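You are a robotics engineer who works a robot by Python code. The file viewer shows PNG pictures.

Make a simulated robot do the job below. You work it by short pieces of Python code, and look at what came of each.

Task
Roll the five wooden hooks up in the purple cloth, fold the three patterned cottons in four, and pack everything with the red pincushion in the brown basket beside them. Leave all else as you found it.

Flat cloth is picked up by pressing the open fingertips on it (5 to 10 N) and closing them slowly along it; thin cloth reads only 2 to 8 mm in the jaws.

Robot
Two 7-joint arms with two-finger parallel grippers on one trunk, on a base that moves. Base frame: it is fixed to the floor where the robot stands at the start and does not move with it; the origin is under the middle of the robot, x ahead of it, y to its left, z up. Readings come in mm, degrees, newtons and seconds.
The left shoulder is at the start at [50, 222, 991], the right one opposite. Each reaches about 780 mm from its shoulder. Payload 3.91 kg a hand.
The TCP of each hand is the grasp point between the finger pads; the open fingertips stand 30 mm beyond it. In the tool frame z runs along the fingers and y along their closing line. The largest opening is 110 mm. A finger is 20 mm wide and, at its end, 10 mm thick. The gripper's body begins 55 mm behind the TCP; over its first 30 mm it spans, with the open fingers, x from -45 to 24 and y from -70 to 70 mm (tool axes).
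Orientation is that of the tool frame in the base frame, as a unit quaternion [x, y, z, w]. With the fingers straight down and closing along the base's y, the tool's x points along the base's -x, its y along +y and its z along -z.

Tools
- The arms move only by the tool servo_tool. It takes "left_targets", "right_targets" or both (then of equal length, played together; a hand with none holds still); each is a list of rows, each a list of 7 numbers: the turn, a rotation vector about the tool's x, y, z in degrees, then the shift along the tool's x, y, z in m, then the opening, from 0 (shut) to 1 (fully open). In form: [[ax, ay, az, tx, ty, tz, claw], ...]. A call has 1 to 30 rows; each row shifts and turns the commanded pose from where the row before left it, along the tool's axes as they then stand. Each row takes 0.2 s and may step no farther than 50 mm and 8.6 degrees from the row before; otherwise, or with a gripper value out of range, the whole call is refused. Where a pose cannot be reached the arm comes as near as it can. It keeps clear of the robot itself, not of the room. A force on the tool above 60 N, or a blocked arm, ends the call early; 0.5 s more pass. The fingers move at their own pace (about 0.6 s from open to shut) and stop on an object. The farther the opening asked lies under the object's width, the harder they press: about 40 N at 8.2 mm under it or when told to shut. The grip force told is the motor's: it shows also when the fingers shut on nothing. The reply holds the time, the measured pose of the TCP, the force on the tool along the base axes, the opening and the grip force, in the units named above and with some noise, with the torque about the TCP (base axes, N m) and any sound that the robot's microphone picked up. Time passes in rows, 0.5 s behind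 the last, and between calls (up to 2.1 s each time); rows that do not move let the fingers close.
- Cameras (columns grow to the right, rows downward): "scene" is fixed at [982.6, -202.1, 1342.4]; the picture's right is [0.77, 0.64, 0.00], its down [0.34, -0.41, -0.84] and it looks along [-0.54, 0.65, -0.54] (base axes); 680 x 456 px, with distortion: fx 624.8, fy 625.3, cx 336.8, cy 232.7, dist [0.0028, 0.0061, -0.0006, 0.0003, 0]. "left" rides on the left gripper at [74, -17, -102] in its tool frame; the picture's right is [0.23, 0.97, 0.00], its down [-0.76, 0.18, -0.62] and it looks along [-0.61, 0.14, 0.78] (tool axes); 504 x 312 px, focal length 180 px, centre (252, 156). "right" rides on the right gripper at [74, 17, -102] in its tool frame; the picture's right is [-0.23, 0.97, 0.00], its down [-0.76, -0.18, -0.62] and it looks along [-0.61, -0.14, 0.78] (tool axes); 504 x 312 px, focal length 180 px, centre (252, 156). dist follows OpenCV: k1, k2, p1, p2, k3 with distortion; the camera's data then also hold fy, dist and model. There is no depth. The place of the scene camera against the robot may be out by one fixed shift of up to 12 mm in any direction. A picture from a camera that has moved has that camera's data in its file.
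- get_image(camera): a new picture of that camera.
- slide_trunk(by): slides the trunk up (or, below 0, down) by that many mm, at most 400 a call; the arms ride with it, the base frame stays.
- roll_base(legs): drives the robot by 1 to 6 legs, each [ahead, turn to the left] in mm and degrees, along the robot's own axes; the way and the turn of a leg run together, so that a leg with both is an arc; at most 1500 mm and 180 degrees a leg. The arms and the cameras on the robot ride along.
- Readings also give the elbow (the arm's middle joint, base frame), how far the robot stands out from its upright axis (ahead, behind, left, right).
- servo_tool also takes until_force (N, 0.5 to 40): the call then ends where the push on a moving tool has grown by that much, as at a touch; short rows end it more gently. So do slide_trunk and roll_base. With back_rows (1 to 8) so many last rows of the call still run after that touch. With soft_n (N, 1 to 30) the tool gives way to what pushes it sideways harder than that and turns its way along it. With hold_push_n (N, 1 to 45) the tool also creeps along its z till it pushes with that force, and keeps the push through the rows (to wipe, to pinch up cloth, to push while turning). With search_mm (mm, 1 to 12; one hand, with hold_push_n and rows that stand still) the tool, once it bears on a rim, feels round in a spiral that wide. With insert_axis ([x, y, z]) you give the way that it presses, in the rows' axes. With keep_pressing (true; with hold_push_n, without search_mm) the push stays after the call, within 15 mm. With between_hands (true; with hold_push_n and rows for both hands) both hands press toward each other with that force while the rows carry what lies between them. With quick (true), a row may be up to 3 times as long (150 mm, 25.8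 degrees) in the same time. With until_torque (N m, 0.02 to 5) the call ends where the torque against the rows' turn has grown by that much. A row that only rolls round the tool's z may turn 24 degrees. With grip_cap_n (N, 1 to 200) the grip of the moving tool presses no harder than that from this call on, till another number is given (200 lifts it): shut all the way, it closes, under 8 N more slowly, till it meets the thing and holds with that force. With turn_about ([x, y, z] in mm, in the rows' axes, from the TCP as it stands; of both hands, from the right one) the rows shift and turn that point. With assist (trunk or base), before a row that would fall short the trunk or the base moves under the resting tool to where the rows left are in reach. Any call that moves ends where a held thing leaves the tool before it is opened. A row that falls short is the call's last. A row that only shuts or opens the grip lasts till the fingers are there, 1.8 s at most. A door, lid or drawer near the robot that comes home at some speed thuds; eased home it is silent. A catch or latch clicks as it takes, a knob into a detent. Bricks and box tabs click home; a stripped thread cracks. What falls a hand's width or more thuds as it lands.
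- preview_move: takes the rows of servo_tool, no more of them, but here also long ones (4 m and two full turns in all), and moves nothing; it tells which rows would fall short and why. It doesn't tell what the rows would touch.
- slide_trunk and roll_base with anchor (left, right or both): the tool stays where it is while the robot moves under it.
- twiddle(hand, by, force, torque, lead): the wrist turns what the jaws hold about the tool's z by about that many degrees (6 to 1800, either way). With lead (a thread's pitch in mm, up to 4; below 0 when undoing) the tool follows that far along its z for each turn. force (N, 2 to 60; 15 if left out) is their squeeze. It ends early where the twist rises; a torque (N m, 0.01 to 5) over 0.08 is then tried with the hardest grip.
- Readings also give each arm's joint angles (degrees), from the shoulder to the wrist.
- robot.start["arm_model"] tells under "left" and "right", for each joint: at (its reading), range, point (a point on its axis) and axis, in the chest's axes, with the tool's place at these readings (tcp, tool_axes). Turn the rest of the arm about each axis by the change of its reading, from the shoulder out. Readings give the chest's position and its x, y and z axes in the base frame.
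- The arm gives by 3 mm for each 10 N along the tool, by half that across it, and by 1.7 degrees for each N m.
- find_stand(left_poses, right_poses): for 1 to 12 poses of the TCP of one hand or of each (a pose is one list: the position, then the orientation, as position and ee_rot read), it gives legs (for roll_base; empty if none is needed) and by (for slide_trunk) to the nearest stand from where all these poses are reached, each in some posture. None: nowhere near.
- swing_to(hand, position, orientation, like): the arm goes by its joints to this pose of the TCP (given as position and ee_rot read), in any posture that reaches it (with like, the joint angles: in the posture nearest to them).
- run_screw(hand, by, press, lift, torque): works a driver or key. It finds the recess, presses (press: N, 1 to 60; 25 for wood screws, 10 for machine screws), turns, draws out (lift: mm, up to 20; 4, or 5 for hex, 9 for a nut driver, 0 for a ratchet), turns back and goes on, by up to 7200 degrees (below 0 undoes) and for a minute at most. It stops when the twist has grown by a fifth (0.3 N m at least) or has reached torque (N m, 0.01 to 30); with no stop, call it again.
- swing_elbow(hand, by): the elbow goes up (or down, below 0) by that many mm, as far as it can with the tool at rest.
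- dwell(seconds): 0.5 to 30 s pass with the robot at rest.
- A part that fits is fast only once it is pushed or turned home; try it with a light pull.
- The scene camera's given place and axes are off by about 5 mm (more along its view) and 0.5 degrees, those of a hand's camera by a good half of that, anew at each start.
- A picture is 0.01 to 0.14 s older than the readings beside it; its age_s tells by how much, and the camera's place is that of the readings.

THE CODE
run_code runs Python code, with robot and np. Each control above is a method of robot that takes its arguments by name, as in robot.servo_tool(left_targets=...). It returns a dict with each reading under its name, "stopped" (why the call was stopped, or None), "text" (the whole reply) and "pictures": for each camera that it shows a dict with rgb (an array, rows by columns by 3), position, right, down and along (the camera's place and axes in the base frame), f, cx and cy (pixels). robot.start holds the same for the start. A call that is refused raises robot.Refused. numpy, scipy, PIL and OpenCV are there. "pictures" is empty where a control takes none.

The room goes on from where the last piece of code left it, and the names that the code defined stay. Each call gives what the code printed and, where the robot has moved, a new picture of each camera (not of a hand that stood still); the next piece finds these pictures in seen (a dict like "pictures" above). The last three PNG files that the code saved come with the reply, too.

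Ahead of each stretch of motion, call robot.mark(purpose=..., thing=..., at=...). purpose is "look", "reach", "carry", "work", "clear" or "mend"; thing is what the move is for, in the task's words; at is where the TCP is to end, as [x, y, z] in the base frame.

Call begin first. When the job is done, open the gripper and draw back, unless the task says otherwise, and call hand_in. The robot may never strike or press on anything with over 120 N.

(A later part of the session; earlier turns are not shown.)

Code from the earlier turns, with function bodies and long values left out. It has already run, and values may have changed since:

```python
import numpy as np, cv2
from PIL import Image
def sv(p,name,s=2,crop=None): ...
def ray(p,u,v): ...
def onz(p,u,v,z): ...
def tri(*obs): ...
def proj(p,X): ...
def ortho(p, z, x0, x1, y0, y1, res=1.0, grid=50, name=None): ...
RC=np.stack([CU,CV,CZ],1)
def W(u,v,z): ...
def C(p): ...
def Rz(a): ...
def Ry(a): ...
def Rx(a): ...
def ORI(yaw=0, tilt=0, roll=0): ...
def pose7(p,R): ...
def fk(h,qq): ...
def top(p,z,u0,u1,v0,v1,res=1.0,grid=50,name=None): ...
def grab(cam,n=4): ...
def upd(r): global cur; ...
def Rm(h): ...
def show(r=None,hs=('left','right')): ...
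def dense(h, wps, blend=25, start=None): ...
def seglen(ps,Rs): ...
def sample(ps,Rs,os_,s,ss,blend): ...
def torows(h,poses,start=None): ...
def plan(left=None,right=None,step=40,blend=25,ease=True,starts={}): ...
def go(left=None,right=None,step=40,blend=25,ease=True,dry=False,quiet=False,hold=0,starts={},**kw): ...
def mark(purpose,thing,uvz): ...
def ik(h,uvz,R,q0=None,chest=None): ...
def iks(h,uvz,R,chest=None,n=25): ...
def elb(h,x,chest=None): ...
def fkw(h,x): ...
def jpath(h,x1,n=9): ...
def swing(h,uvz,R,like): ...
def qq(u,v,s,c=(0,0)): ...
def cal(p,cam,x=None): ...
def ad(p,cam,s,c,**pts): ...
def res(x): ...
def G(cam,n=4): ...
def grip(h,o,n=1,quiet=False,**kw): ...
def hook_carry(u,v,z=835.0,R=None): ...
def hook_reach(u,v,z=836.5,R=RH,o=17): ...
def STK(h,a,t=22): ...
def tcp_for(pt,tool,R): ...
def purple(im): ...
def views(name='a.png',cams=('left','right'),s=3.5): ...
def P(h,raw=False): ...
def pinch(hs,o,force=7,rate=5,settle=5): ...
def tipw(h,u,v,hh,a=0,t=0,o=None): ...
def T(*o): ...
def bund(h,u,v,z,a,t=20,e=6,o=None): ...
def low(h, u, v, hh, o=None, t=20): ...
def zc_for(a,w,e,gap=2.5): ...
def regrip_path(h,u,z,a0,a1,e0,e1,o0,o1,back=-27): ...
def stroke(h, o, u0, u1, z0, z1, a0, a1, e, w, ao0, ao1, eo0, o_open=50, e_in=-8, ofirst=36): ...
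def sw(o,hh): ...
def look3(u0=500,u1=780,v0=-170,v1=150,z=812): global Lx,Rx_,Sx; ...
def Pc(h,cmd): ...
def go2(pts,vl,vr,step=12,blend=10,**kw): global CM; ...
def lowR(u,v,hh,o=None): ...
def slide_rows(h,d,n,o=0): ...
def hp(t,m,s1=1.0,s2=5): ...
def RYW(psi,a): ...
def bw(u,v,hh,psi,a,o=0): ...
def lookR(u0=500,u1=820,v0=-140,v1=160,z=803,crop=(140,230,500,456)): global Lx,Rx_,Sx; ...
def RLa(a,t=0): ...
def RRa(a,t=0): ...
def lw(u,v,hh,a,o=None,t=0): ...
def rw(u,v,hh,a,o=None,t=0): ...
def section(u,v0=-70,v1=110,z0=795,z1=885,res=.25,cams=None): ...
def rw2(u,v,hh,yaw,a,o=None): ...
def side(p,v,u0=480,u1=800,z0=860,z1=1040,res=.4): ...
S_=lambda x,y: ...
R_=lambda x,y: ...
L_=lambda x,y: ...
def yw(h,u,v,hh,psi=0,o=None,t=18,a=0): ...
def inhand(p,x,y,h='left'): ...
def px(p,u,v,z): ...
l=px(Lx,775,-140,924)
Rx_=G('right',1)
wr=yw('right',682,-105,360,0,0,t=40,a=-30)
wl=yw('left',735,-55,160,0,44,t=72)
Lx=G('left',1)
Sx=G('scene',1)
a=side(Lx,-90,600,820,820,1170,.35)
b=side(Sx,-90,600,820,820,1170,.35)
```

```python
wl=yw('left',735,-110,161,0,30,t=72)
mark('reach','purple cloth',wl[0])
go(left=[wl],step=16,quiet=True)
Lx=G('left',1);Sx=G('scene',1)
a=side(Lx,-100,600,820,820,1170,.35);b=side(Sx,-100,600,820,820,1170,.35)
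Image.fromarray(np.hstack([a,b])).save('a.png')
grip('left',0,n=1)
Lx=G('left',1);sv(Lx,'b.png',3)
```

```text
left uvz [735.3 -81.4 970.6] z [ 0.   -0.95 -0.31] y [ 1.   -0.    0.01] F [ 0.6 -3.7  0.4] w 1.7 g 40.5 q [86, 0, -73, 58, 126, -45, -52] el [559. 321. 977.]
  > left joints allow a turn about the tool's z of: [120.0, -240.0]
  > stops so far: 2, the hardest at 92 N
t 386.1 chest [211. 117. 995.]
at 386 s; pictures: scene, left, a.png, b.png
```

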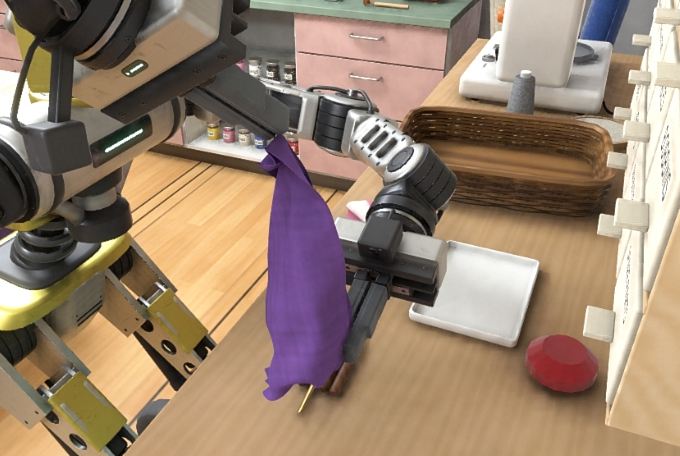

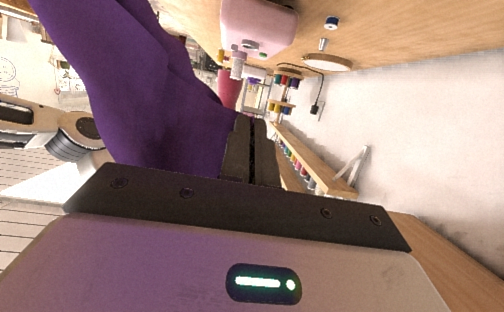

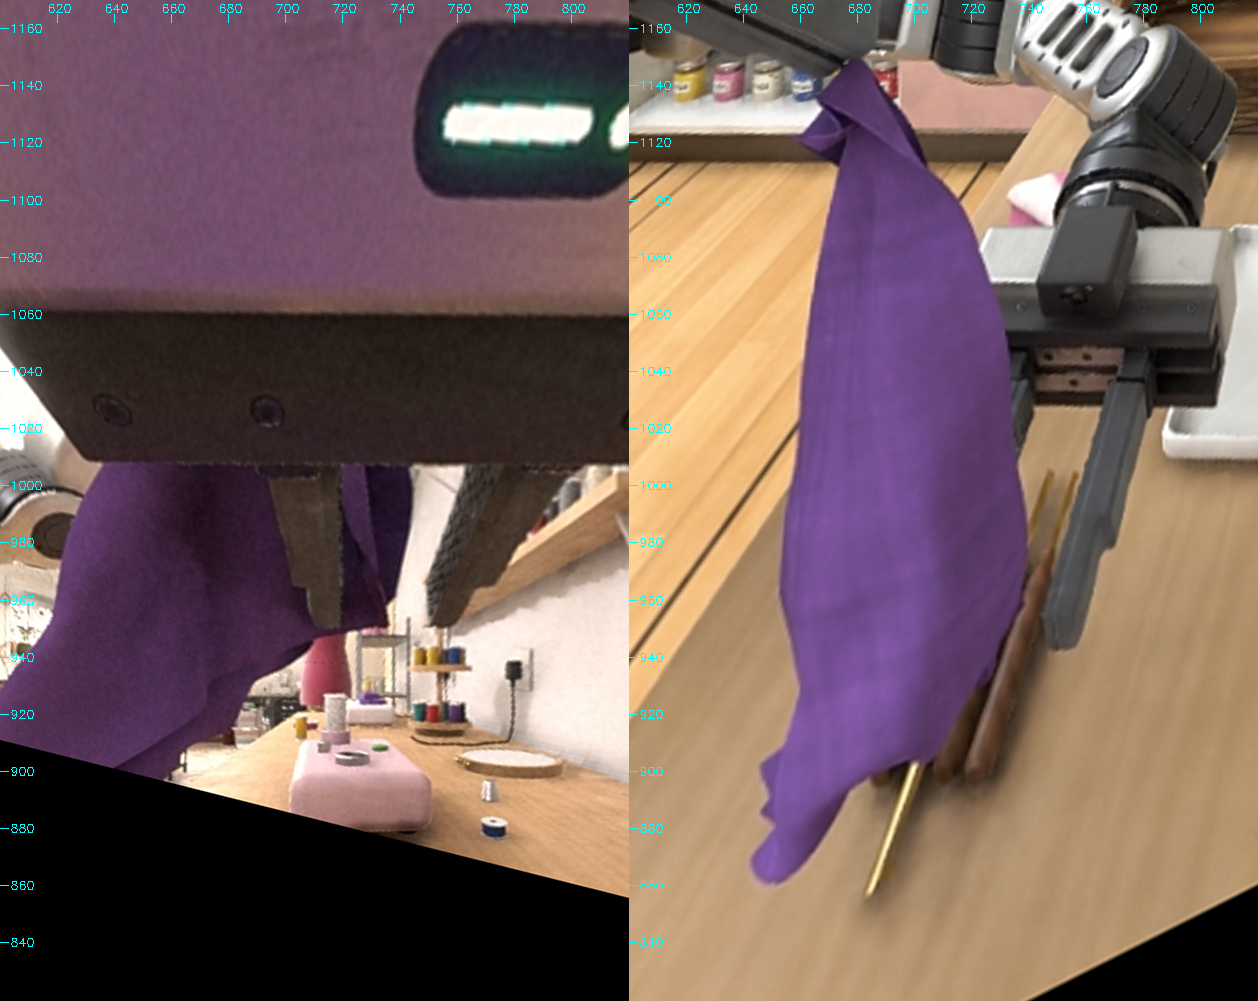

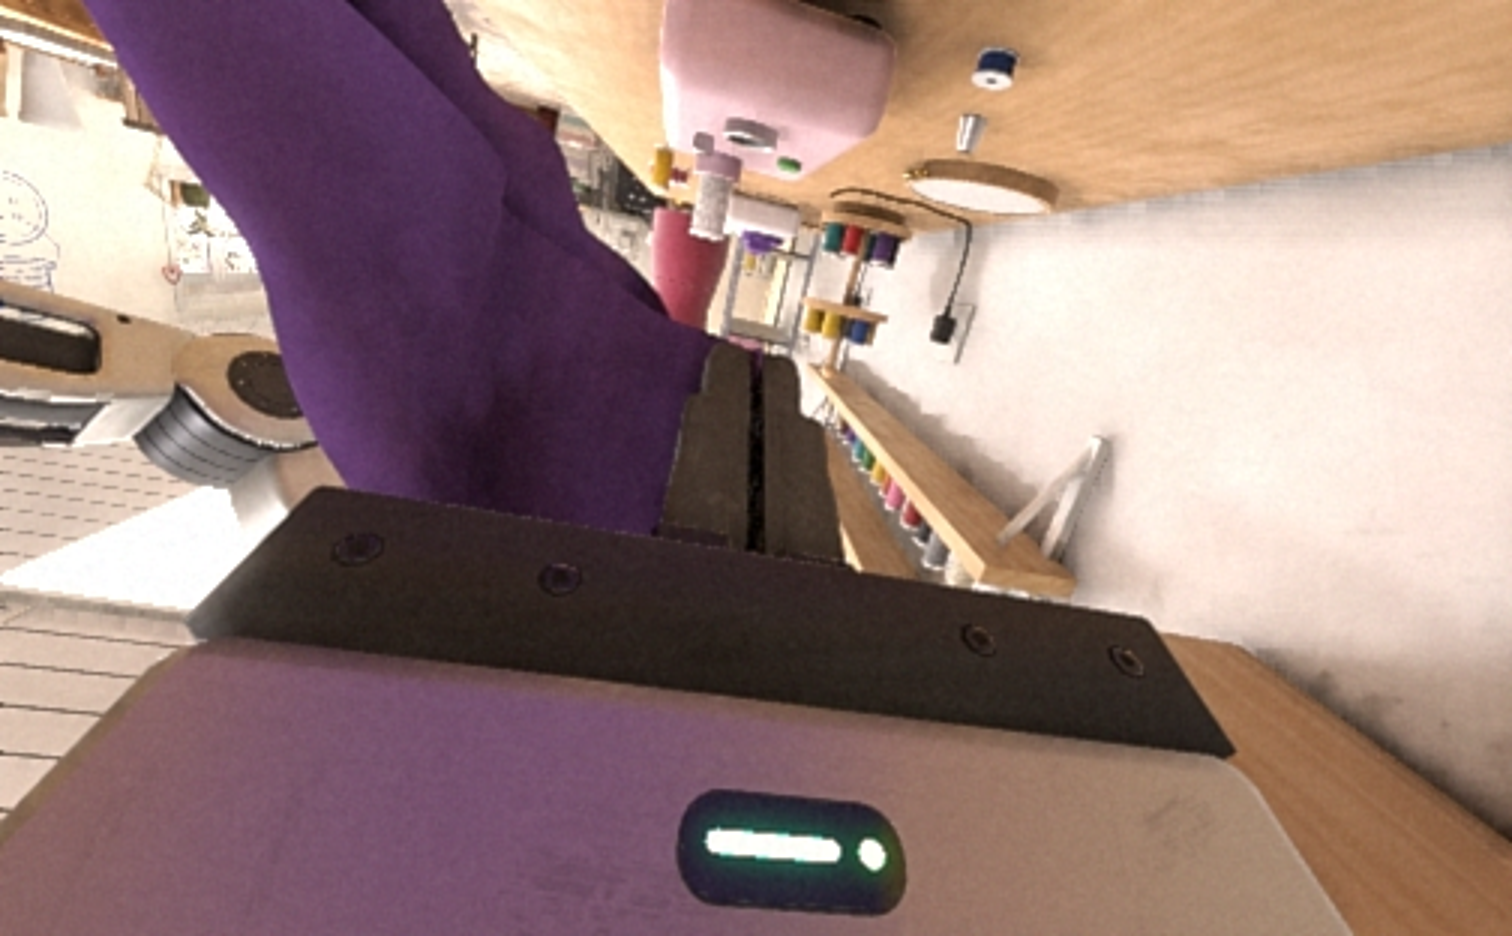

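```python
LW=[yw('left',738,-30,185,0,0,t=62,a=-8),yw('left',742,60,235,0,0,t=48,a=-17),yw('left',745,135,275,0,0,t=32,a=-25)]
RW=[yw('right',700,-100,350,0,0,t=38,a=-30),yw('right',725,-85,318,0,0,t=35,a=-28),yw('right',745,-58,283,0,0,t=30,a=-25)]
pl=plan(LW,RW,25,25,True,{})
for (a,Ra,_),(b,Rb,_) in zip(pl['left'],pl['right']):
    ta=a+RC.T@Ra@[0,0,25];tb=b+RC.T@Rb@[8,0,30];print(np.linalg.norm(ta-tb).round(0),end=' ')
go(left=LW,right=RW,step=25,dry=True);
```

```text
195.0 188.0 183.0 178.0 173.0 168.0 168.0 171.0 175.0 180.0 188.0 198.0 203.0 13 rows: every row is in reach
at 386 s; pictures: scene
```

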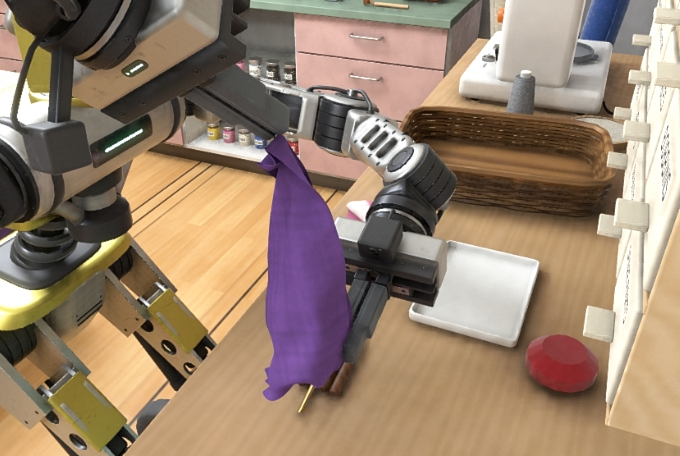

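```python
LW[-1]=yw('left',745,130,277,0,0,t=32,a=-25)
mark('carry','purple cloth',LW[-1][0])
go(left=LW,right=RW,step=22,hold=3)
Lx=G('left',1);Sx=G('scene',1);Rx_=G('right',1)
def front(p,u,v0=-140,v1=200,z0=790,z1=1130,res=.5):
    vs=np.arange(v1,v0,-res);zs=np.arange(z1,z0,-res);V,Z=np.meshgrid(vs,zs)
    X=np.stack([np.full(V.size,u),V.ravel(),Z.ravel()],-1)@RC.T
    uv,zz=proj(p,X);uv[zz<1]=-100;m=uv.reshape(*V.shape,2).astype(np.float32)
    im=cv2.remap(np.ascontiguousarray(p['rgb']).astype(np.uint8),m[...,0],m[...,1],cv2.INTER_CUBIC)
    for z in range(z0+10,z1,20): cv2.line(im,(0,int((z1-z)/res)),(8,int((z1-z)/res)),(0,255,255));cv2.putText(im,str(z),(10,int((z1-z)/res)+4),0,.4,(0,255,255),1)
    for v in range(v0+20,v1,20): cv2.putText(im,str(v),(int((v1-v)/res)-10,12),0,.35,(0,255,255),1);cv2.line(im,(int((v1-v)/res),14),(int((v1-v)/res),22),(0,255,255))
    return im
sv(Sx,'a.png',3,(200,100,560,456));Image.fromarray(np.hstack([front(x,742) for x in (Sx,Lx,Rx_)])).save('b.png')
```

```text
left uvz [ 734.8  146.2 1100.9] z [ 0.35 -0.53 -0.77] y [ 0.91 -0.    0.42] F [ 1.1 -4.3  0. ] w 1.7 g 40.5 q [120, 26, -86, 75, 114, -73, -43] el [ 501.  451. 1128.]
right uvz [ 734.5  -72.9 1107. ] z [ 0.37  0.5  -0.78] y [-0.91  0.   -0.42] F [-1.4  0.5  0.5] w 1.4 g 29.0 q [113, 43, -73, 75, 110, -88, -56] el [ 469. -296. 1087.]
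  > left joints allow a turn about the tool's z of: [130.0, -240.0]
  > right joints allow a turn about the tool's z of: [250.0, -110.0]
  > stops so far: 2, the hardest at 92 N
t 389.6 chest [211. 117. 991.]
at 390 s; pictures: scene, right, left, a.png
```

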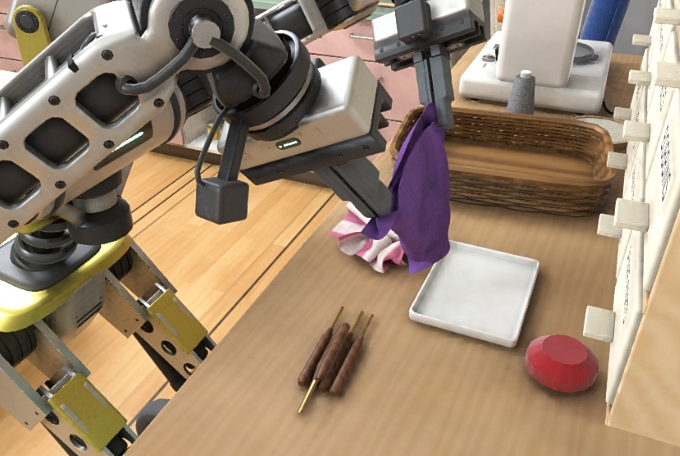

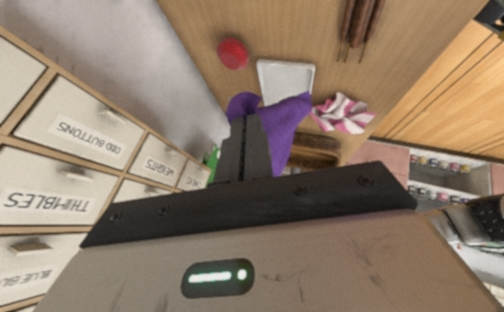

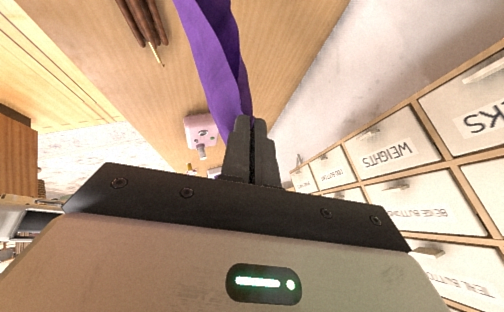

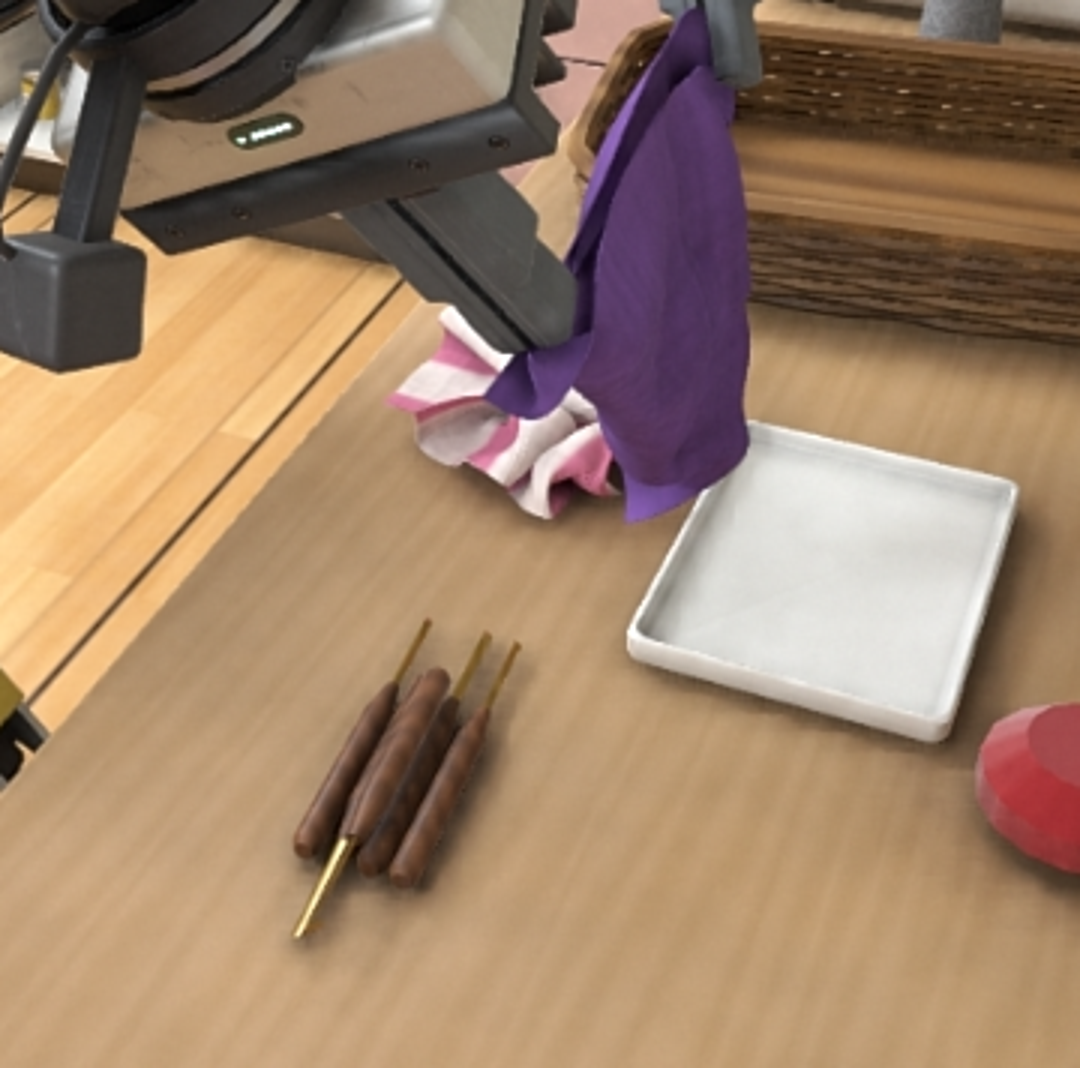

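```python
Lx=G('left',1);Sx=G('scene',1);Rx_=G('right',1)
sv(Sx,'a.png',6,(330,80,490,290));Image.fromarray(np.hstack([front(x,742) for x in (Sx,Lx,Rx_)])).save('b.png')
Image.fromarray(np.hstack([cv2.resize(x['rgb'][0:190,150:340].astype(np.uint8),None,fx=4.5,fy=4.5,interpolation=cv2.INTER_CUBIC) for x in (Lx,Rx_)])).save('c.png')
```

```text
at 390 s; pictures: a.png, c.png
```

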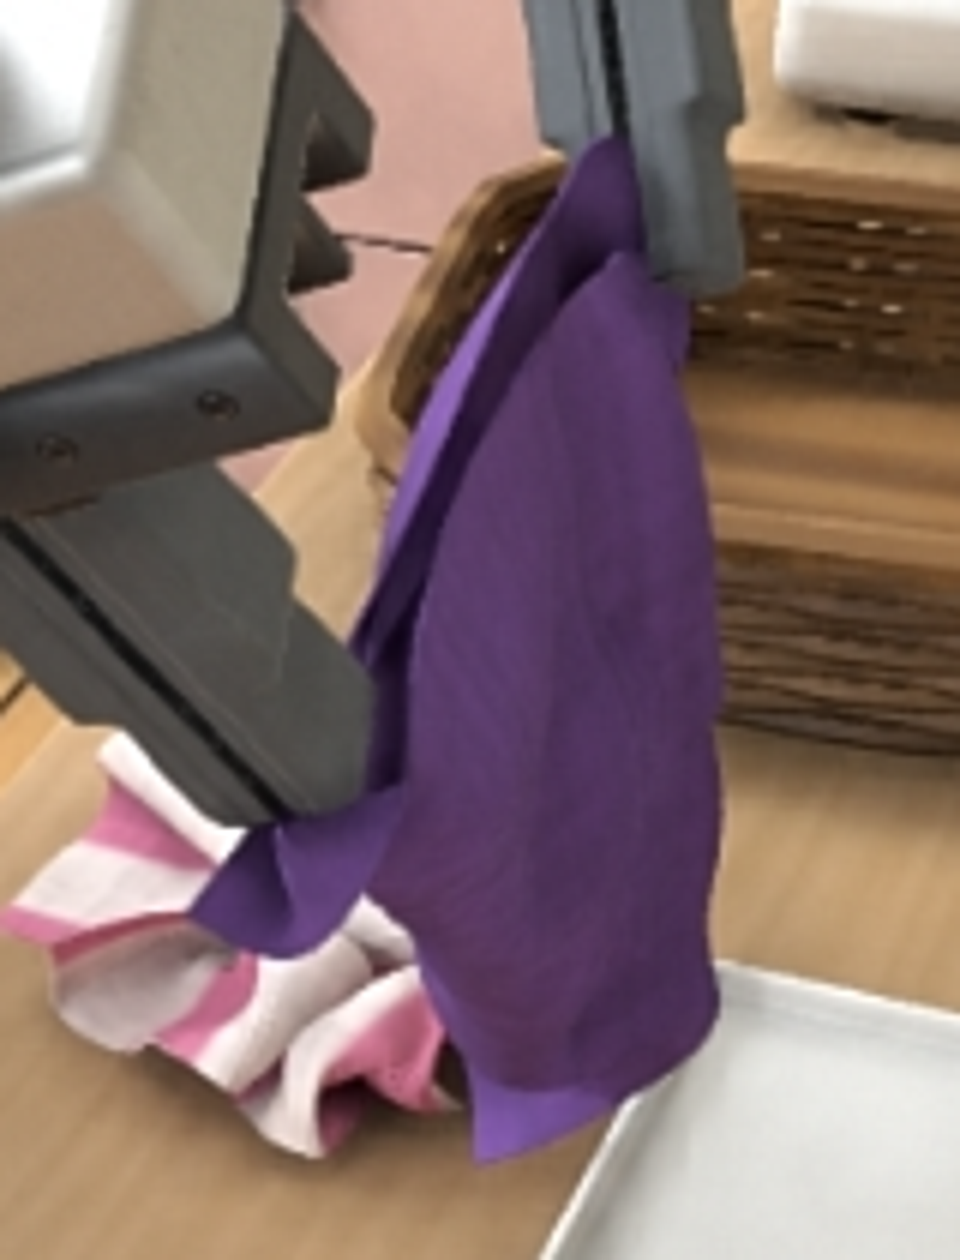

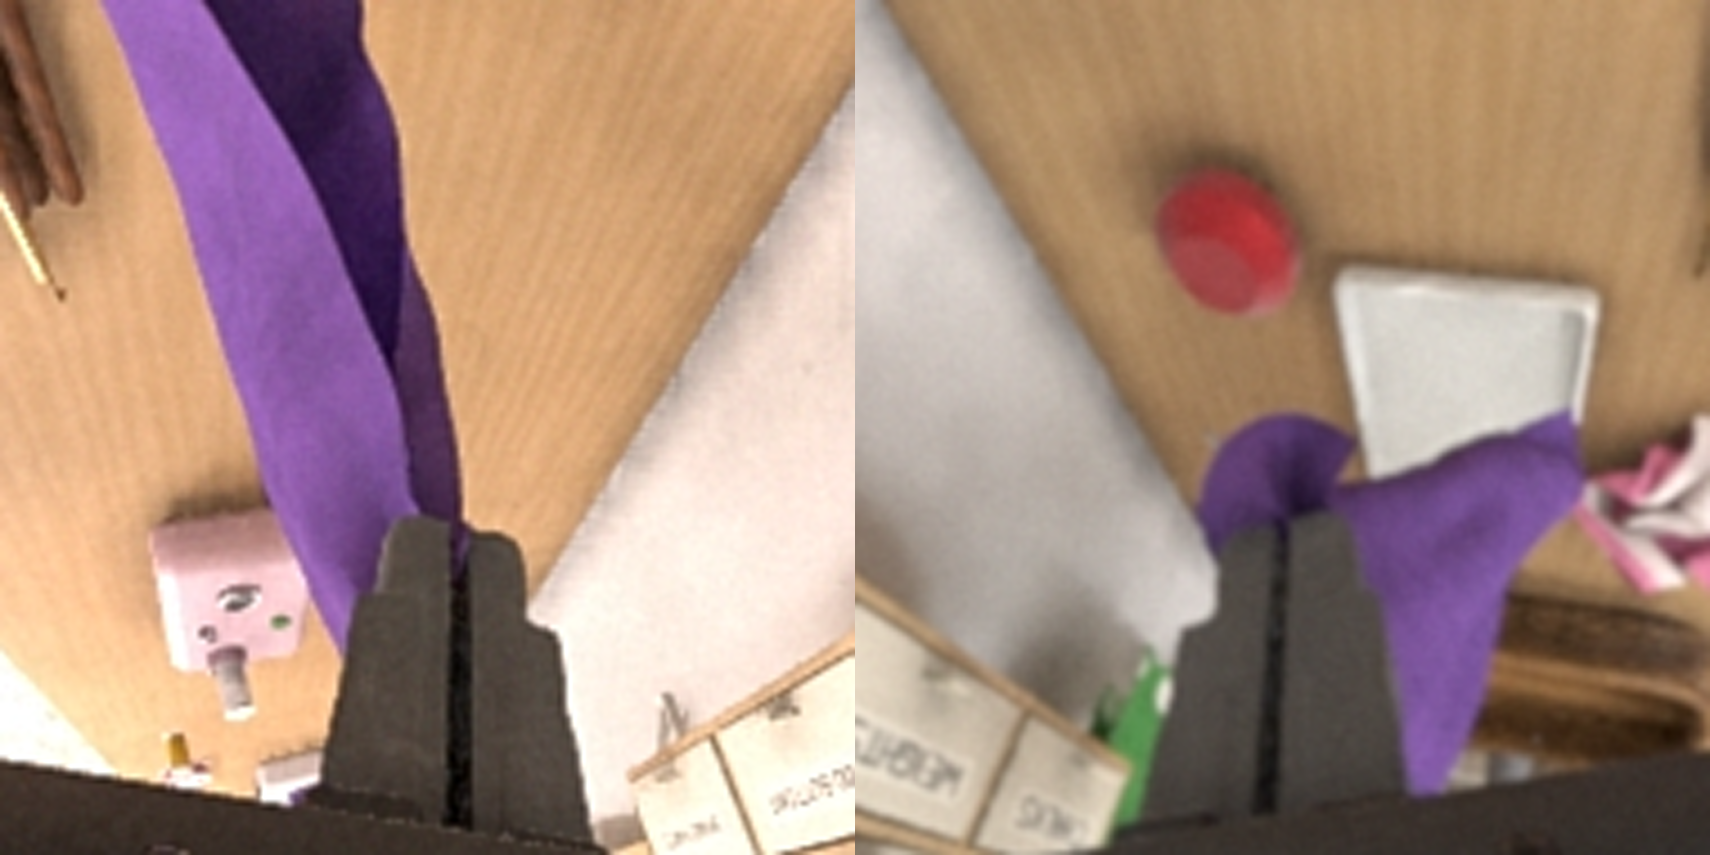

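```python
def fitray(p,x,y,**k):
    o,d=ray(p,x,y);o=C(o);d=C(d)
    (n,val),=k.items();i='uvz'.index(n);return (o+d*(val-o[i])/d[i]).round(1)
s1=qq(480,1162,6,(330,80));s0=qq(190,915,6,(330,80));r1=qq(715,412,4.5,(150,0));r0=qq(500,438,4.5,(150,0))
print('low',T((Sx,*s1),(Rx_,*r1)),'P0',T((Sx,*s0),(Rx_,*r0)))
print(T((Sx,*s0),(Rx_,*r1)),T((Sx,*s1),(Rx_,*r0)))
for v in (130,50,-30,-55): print(v,fitray(Sx,*s0,v=v),fitray(Rx_,*r0,v=v),'|',fitray(Sx,*s1,v=v),fitray(Rx_,*r1,v=v))
print(P('right'),Rx_['position'])
```

```text
low (array([721.5, 137.9, 879. ]), [2.1, 2.1]) P0 (array([ 736.7,  -77.5, 1066.8]), [0.8, 0.8])
(array([ 710.4,  -16.6, 1016.5]), [7.0, 7.0]) (array([ 763.6,  -15. , 1006.8]), [13.0, 13.0])
130 [658.4 130.  925.8] [815.2 130.  918.6] | [722.9 130.  882.3] [721.  130.  888.1]
50 [688.5  50.  979.8] [784.9  50.  976.1] | [744.5  50.  942. ] [714.5  50.  953.3]
-30 [ 718.6  -30.  1033.7] [ 754.6  -30.  1033.7] | [ 766.1  -30.  1001.8] [ 707.9  -30.  1018.5]
-55 [ 728.   -55.  1050.6] [ 745.1  -55.  1051.6] | [ 772.8  -55.  1020.4] [ 705.9  -55.  1038.9]
[ 724.5  141.2 1107. ] [ 719.53199197   20.73882035 1146.50078491]
at 390 s; pictures: none, as the robot has not moved
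```

```python
LW=[yw('left',742,60,235,0,0,t=48,a=-17),yw('left',738,-30,187,0,0,t=62,a=-8),yw('left',735,-104,163,0,0,t=72)]
RW=[yw('right',725,-85,322,0,0,t=35,a=-28),yw('right',700,-100,352,0,0,t=38,a=-30),yw('right',682,-105,360,0,0,t=40,a=-30)]
mark('mend','purple cloth',LW[-1][0])
go(left=LW,right=RW,step=26,hold=1,quiet=True)
grip('left',30,n=4)
Lx=G('left',1);Sx=G('scene',1)
a=side(Lx,-100,600,820,820,1170,.35);b=side(Sx,-100,600,820,820,1170,.35)
Image.fromarray(np.hstack([a,b])).save('a.png');sv(Lx,'b.png',8,(180,60,320,190))
```

```text
left uvz [736.6 -75.5 972.7] z [ 0.01 -0.95 -0.31] y [1.   0.01 0.  ] F [ 0.3 -3.1  1.3] w 29.7 g 0.2 q [86, 2, -74, 59, 127, -44, -51] el [559. 328. 978.]
  > left joints allow a turn about the tool's z of: [120.0, -240.0]
  > stops so far: 2, the hardest at 92 N
t 394.1 chest [211. 117. 995.]
at 394 s; pictures: scene, right, left, a.png, b.png
```

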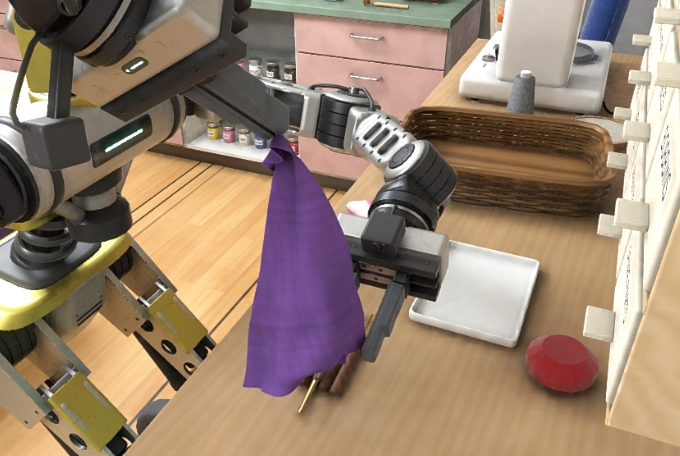

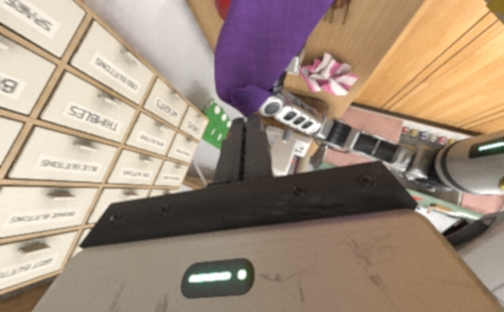

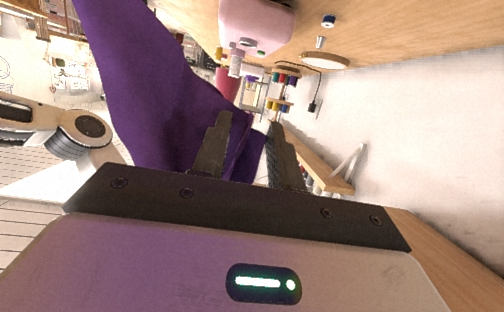

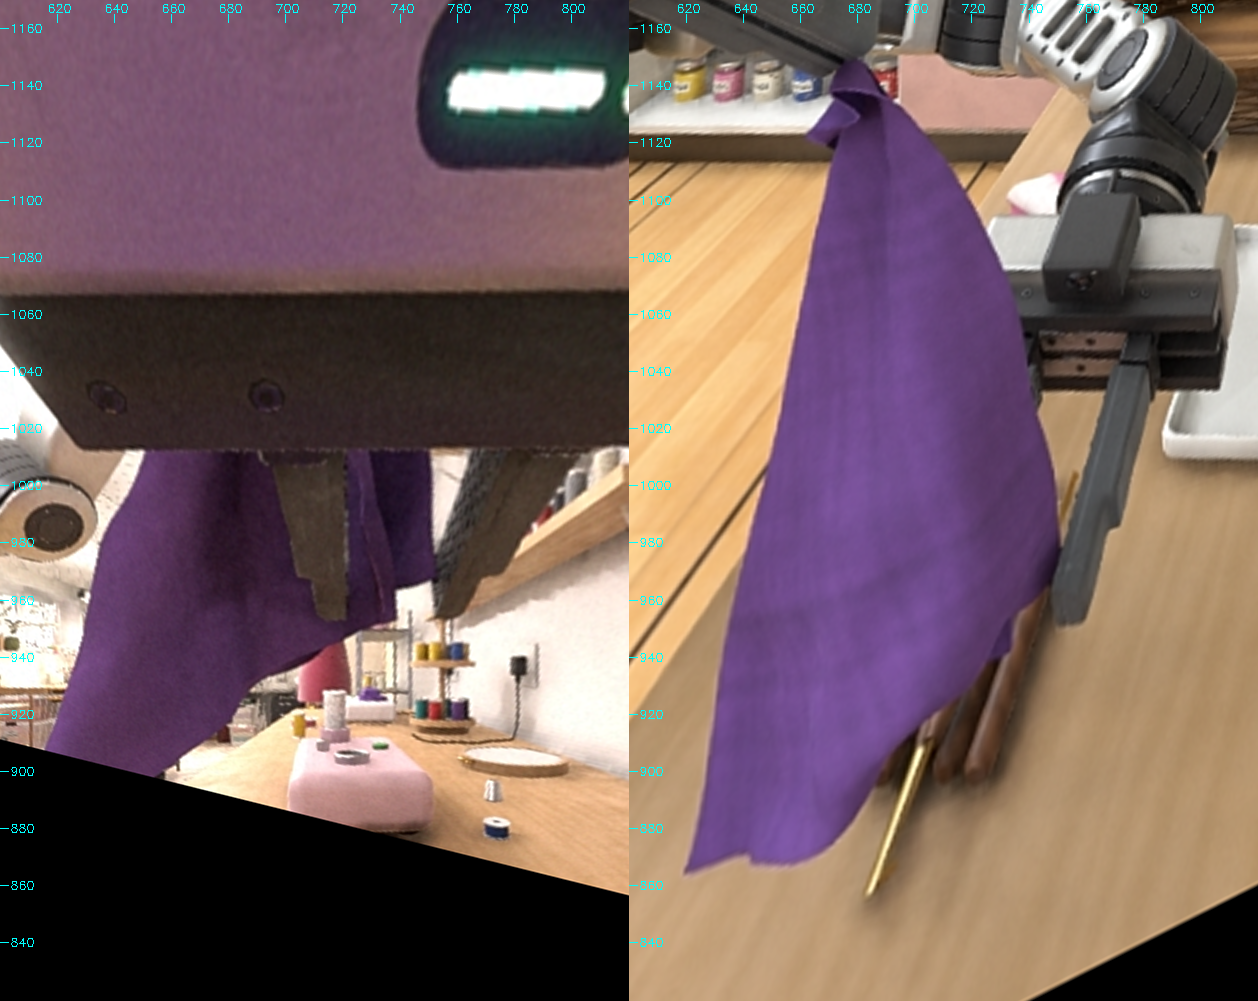

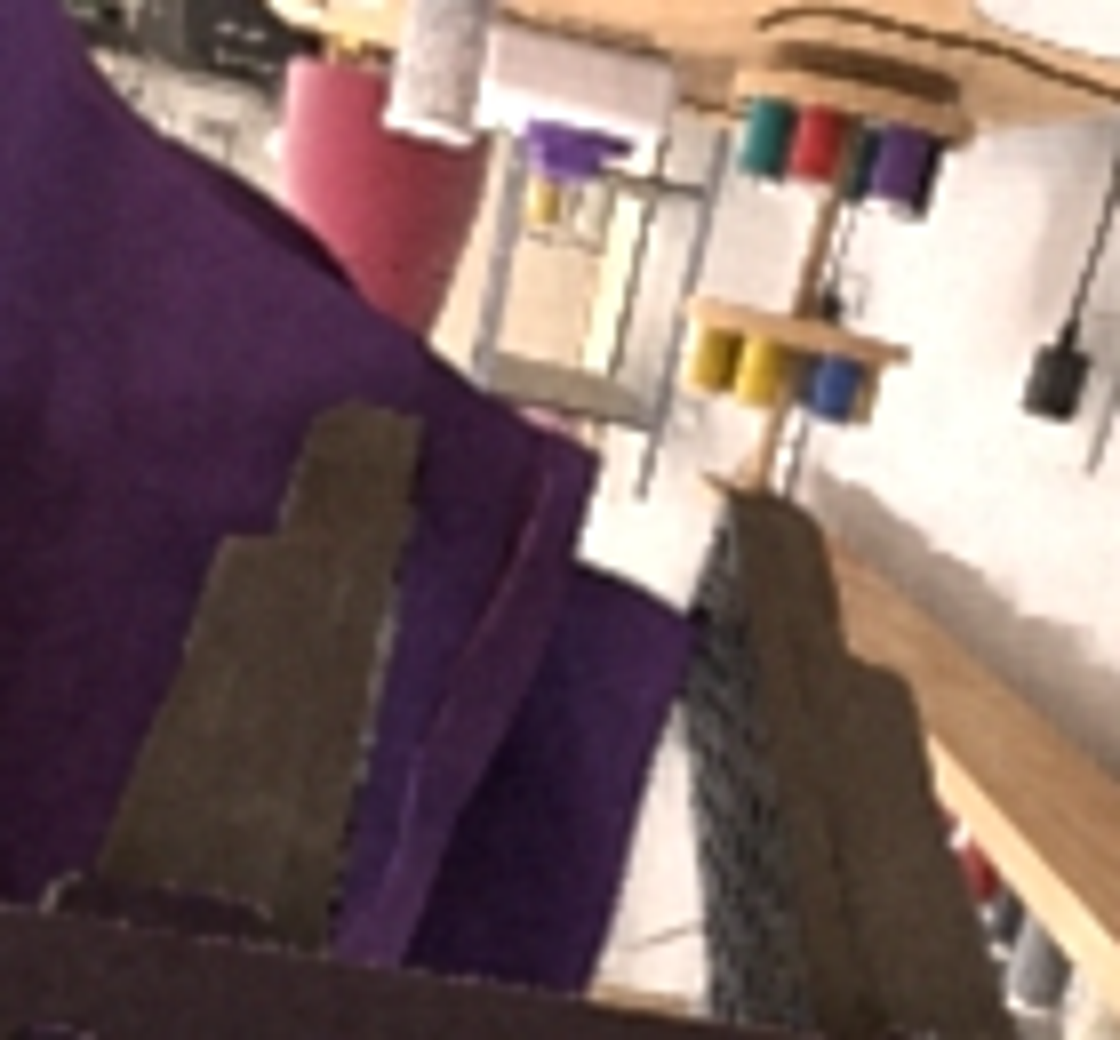

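```python
go(left=[yw('left',735,-68,168,0,30,t=72)],step=18,hold=4,quiet=True)
Lx=G('left',1);Sx=G('scene',1)
a=side(Lx,-100,600,820,820,1170,.35);b=side(Sx,-100,600,820,820,1170,.35)
Image.fromarray(np.hstack([a,b])).save('a.png');sv(Lx,'b.png',8,(180,60,320,190))
```

```text
at 398 s; pictures: scene, left, a.png, b.png
```

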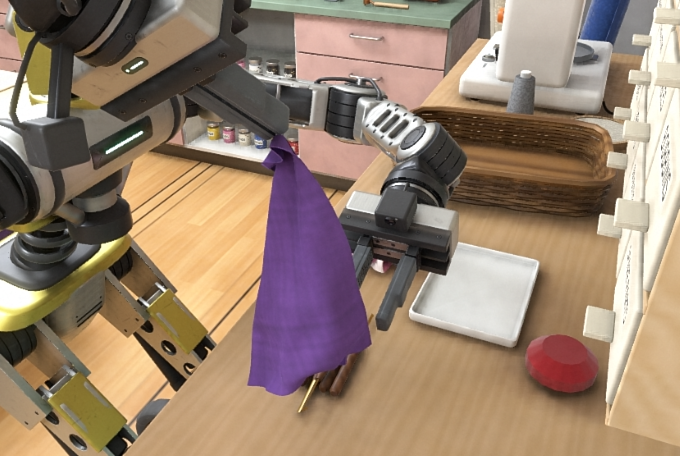

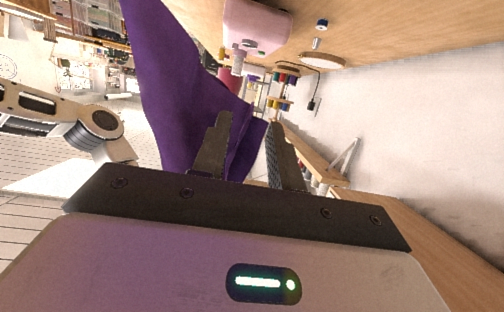

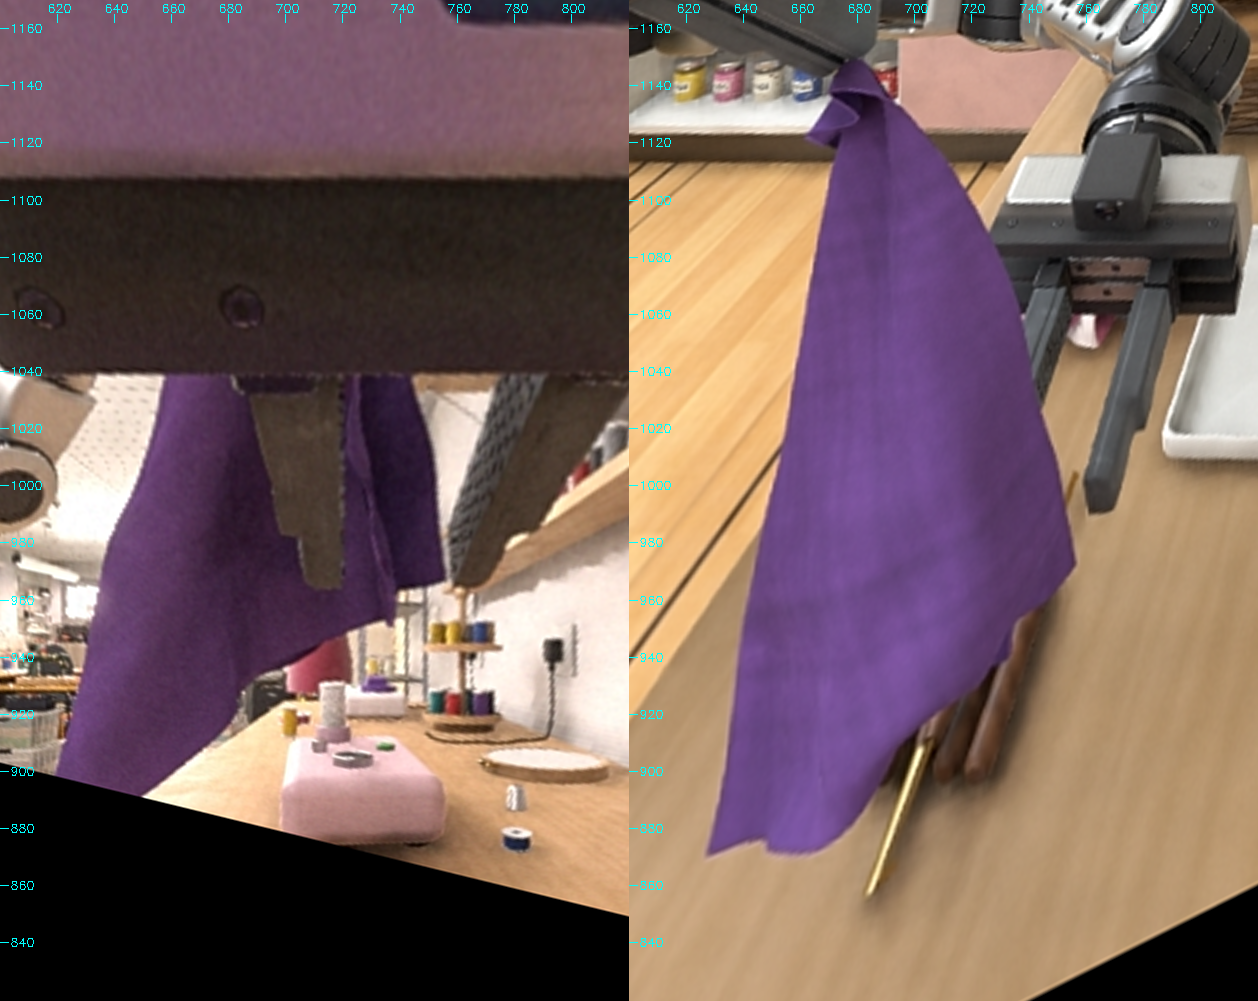

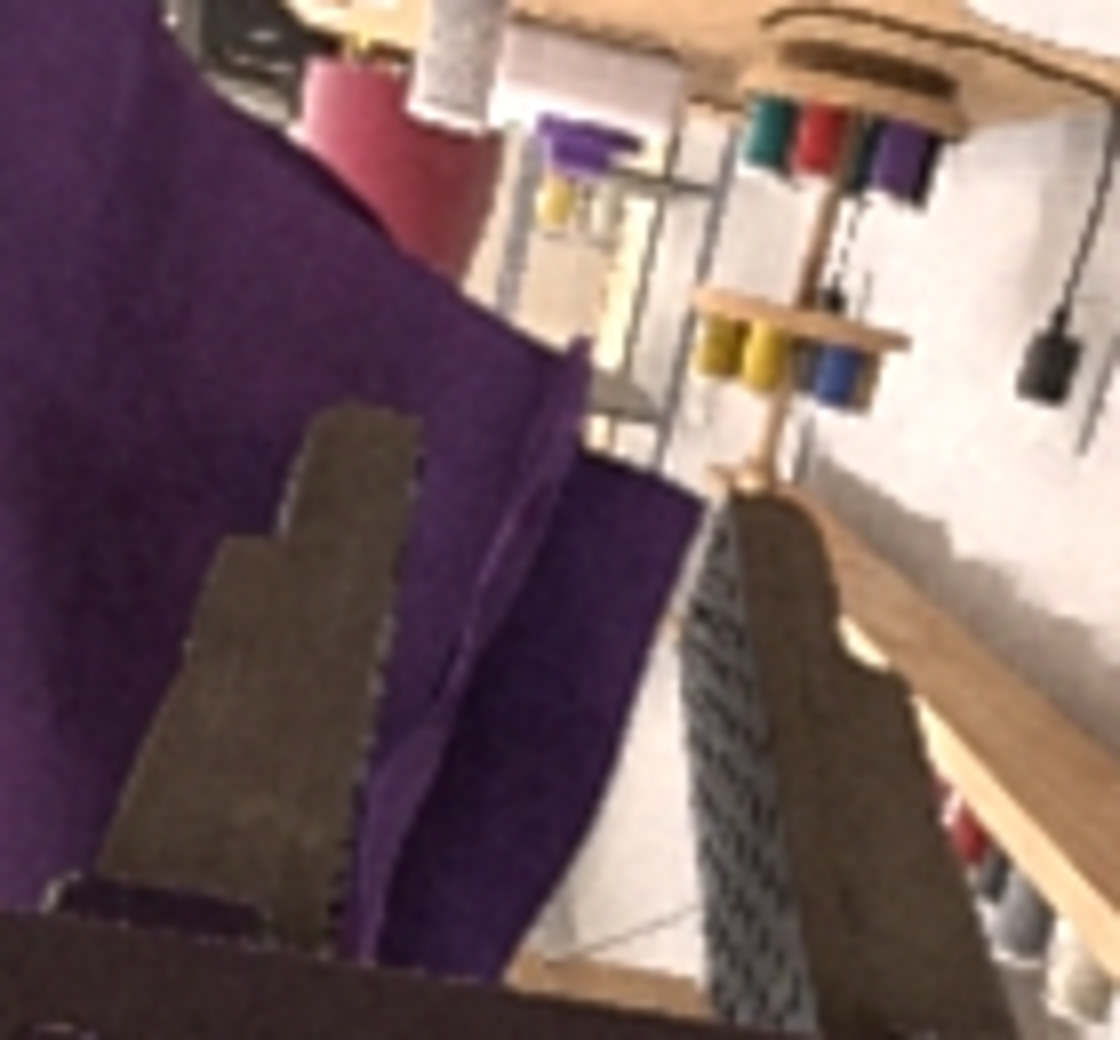

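```python
wl=yw('left',731.5,-104,158,0,21,t=72)
mark('mend','purple cloth',wl[0])
go(left=[yw('left',731.5,-78,159,0,21,t=72),wl],step=12,hold=1,blend=8)
Lx=G('left',1);Sx=G('scene',1)
a=side(Lx,-100,600,820,820,1170,.35);b=side(Sx,-100,600,820,820,1170,.35)
Image.fromarray(np.hstack([a,b])).save('a.png');sv(Lx,'b.png',8,(180,60,320,190))
```

```text
left uvz [731.2 -75.4 968.3] z [-0.   -0.95 -0.31] y [ 1.   -0.   -0.01] F [ 0.3 -3.8  1.6] w 20.7 g 0.0 q [86, 2, -75, 60, 128, -44, -51] el [560. 331. 976.]
  > left joints allow a turn about the tool's z of: [120.0, -240.0]
  > stops so far: 2, the hardest at 92 N
t 399.0 chest [211. 117. 992.]
at 399 s; pictures: scene, left, a.png, b.png
```

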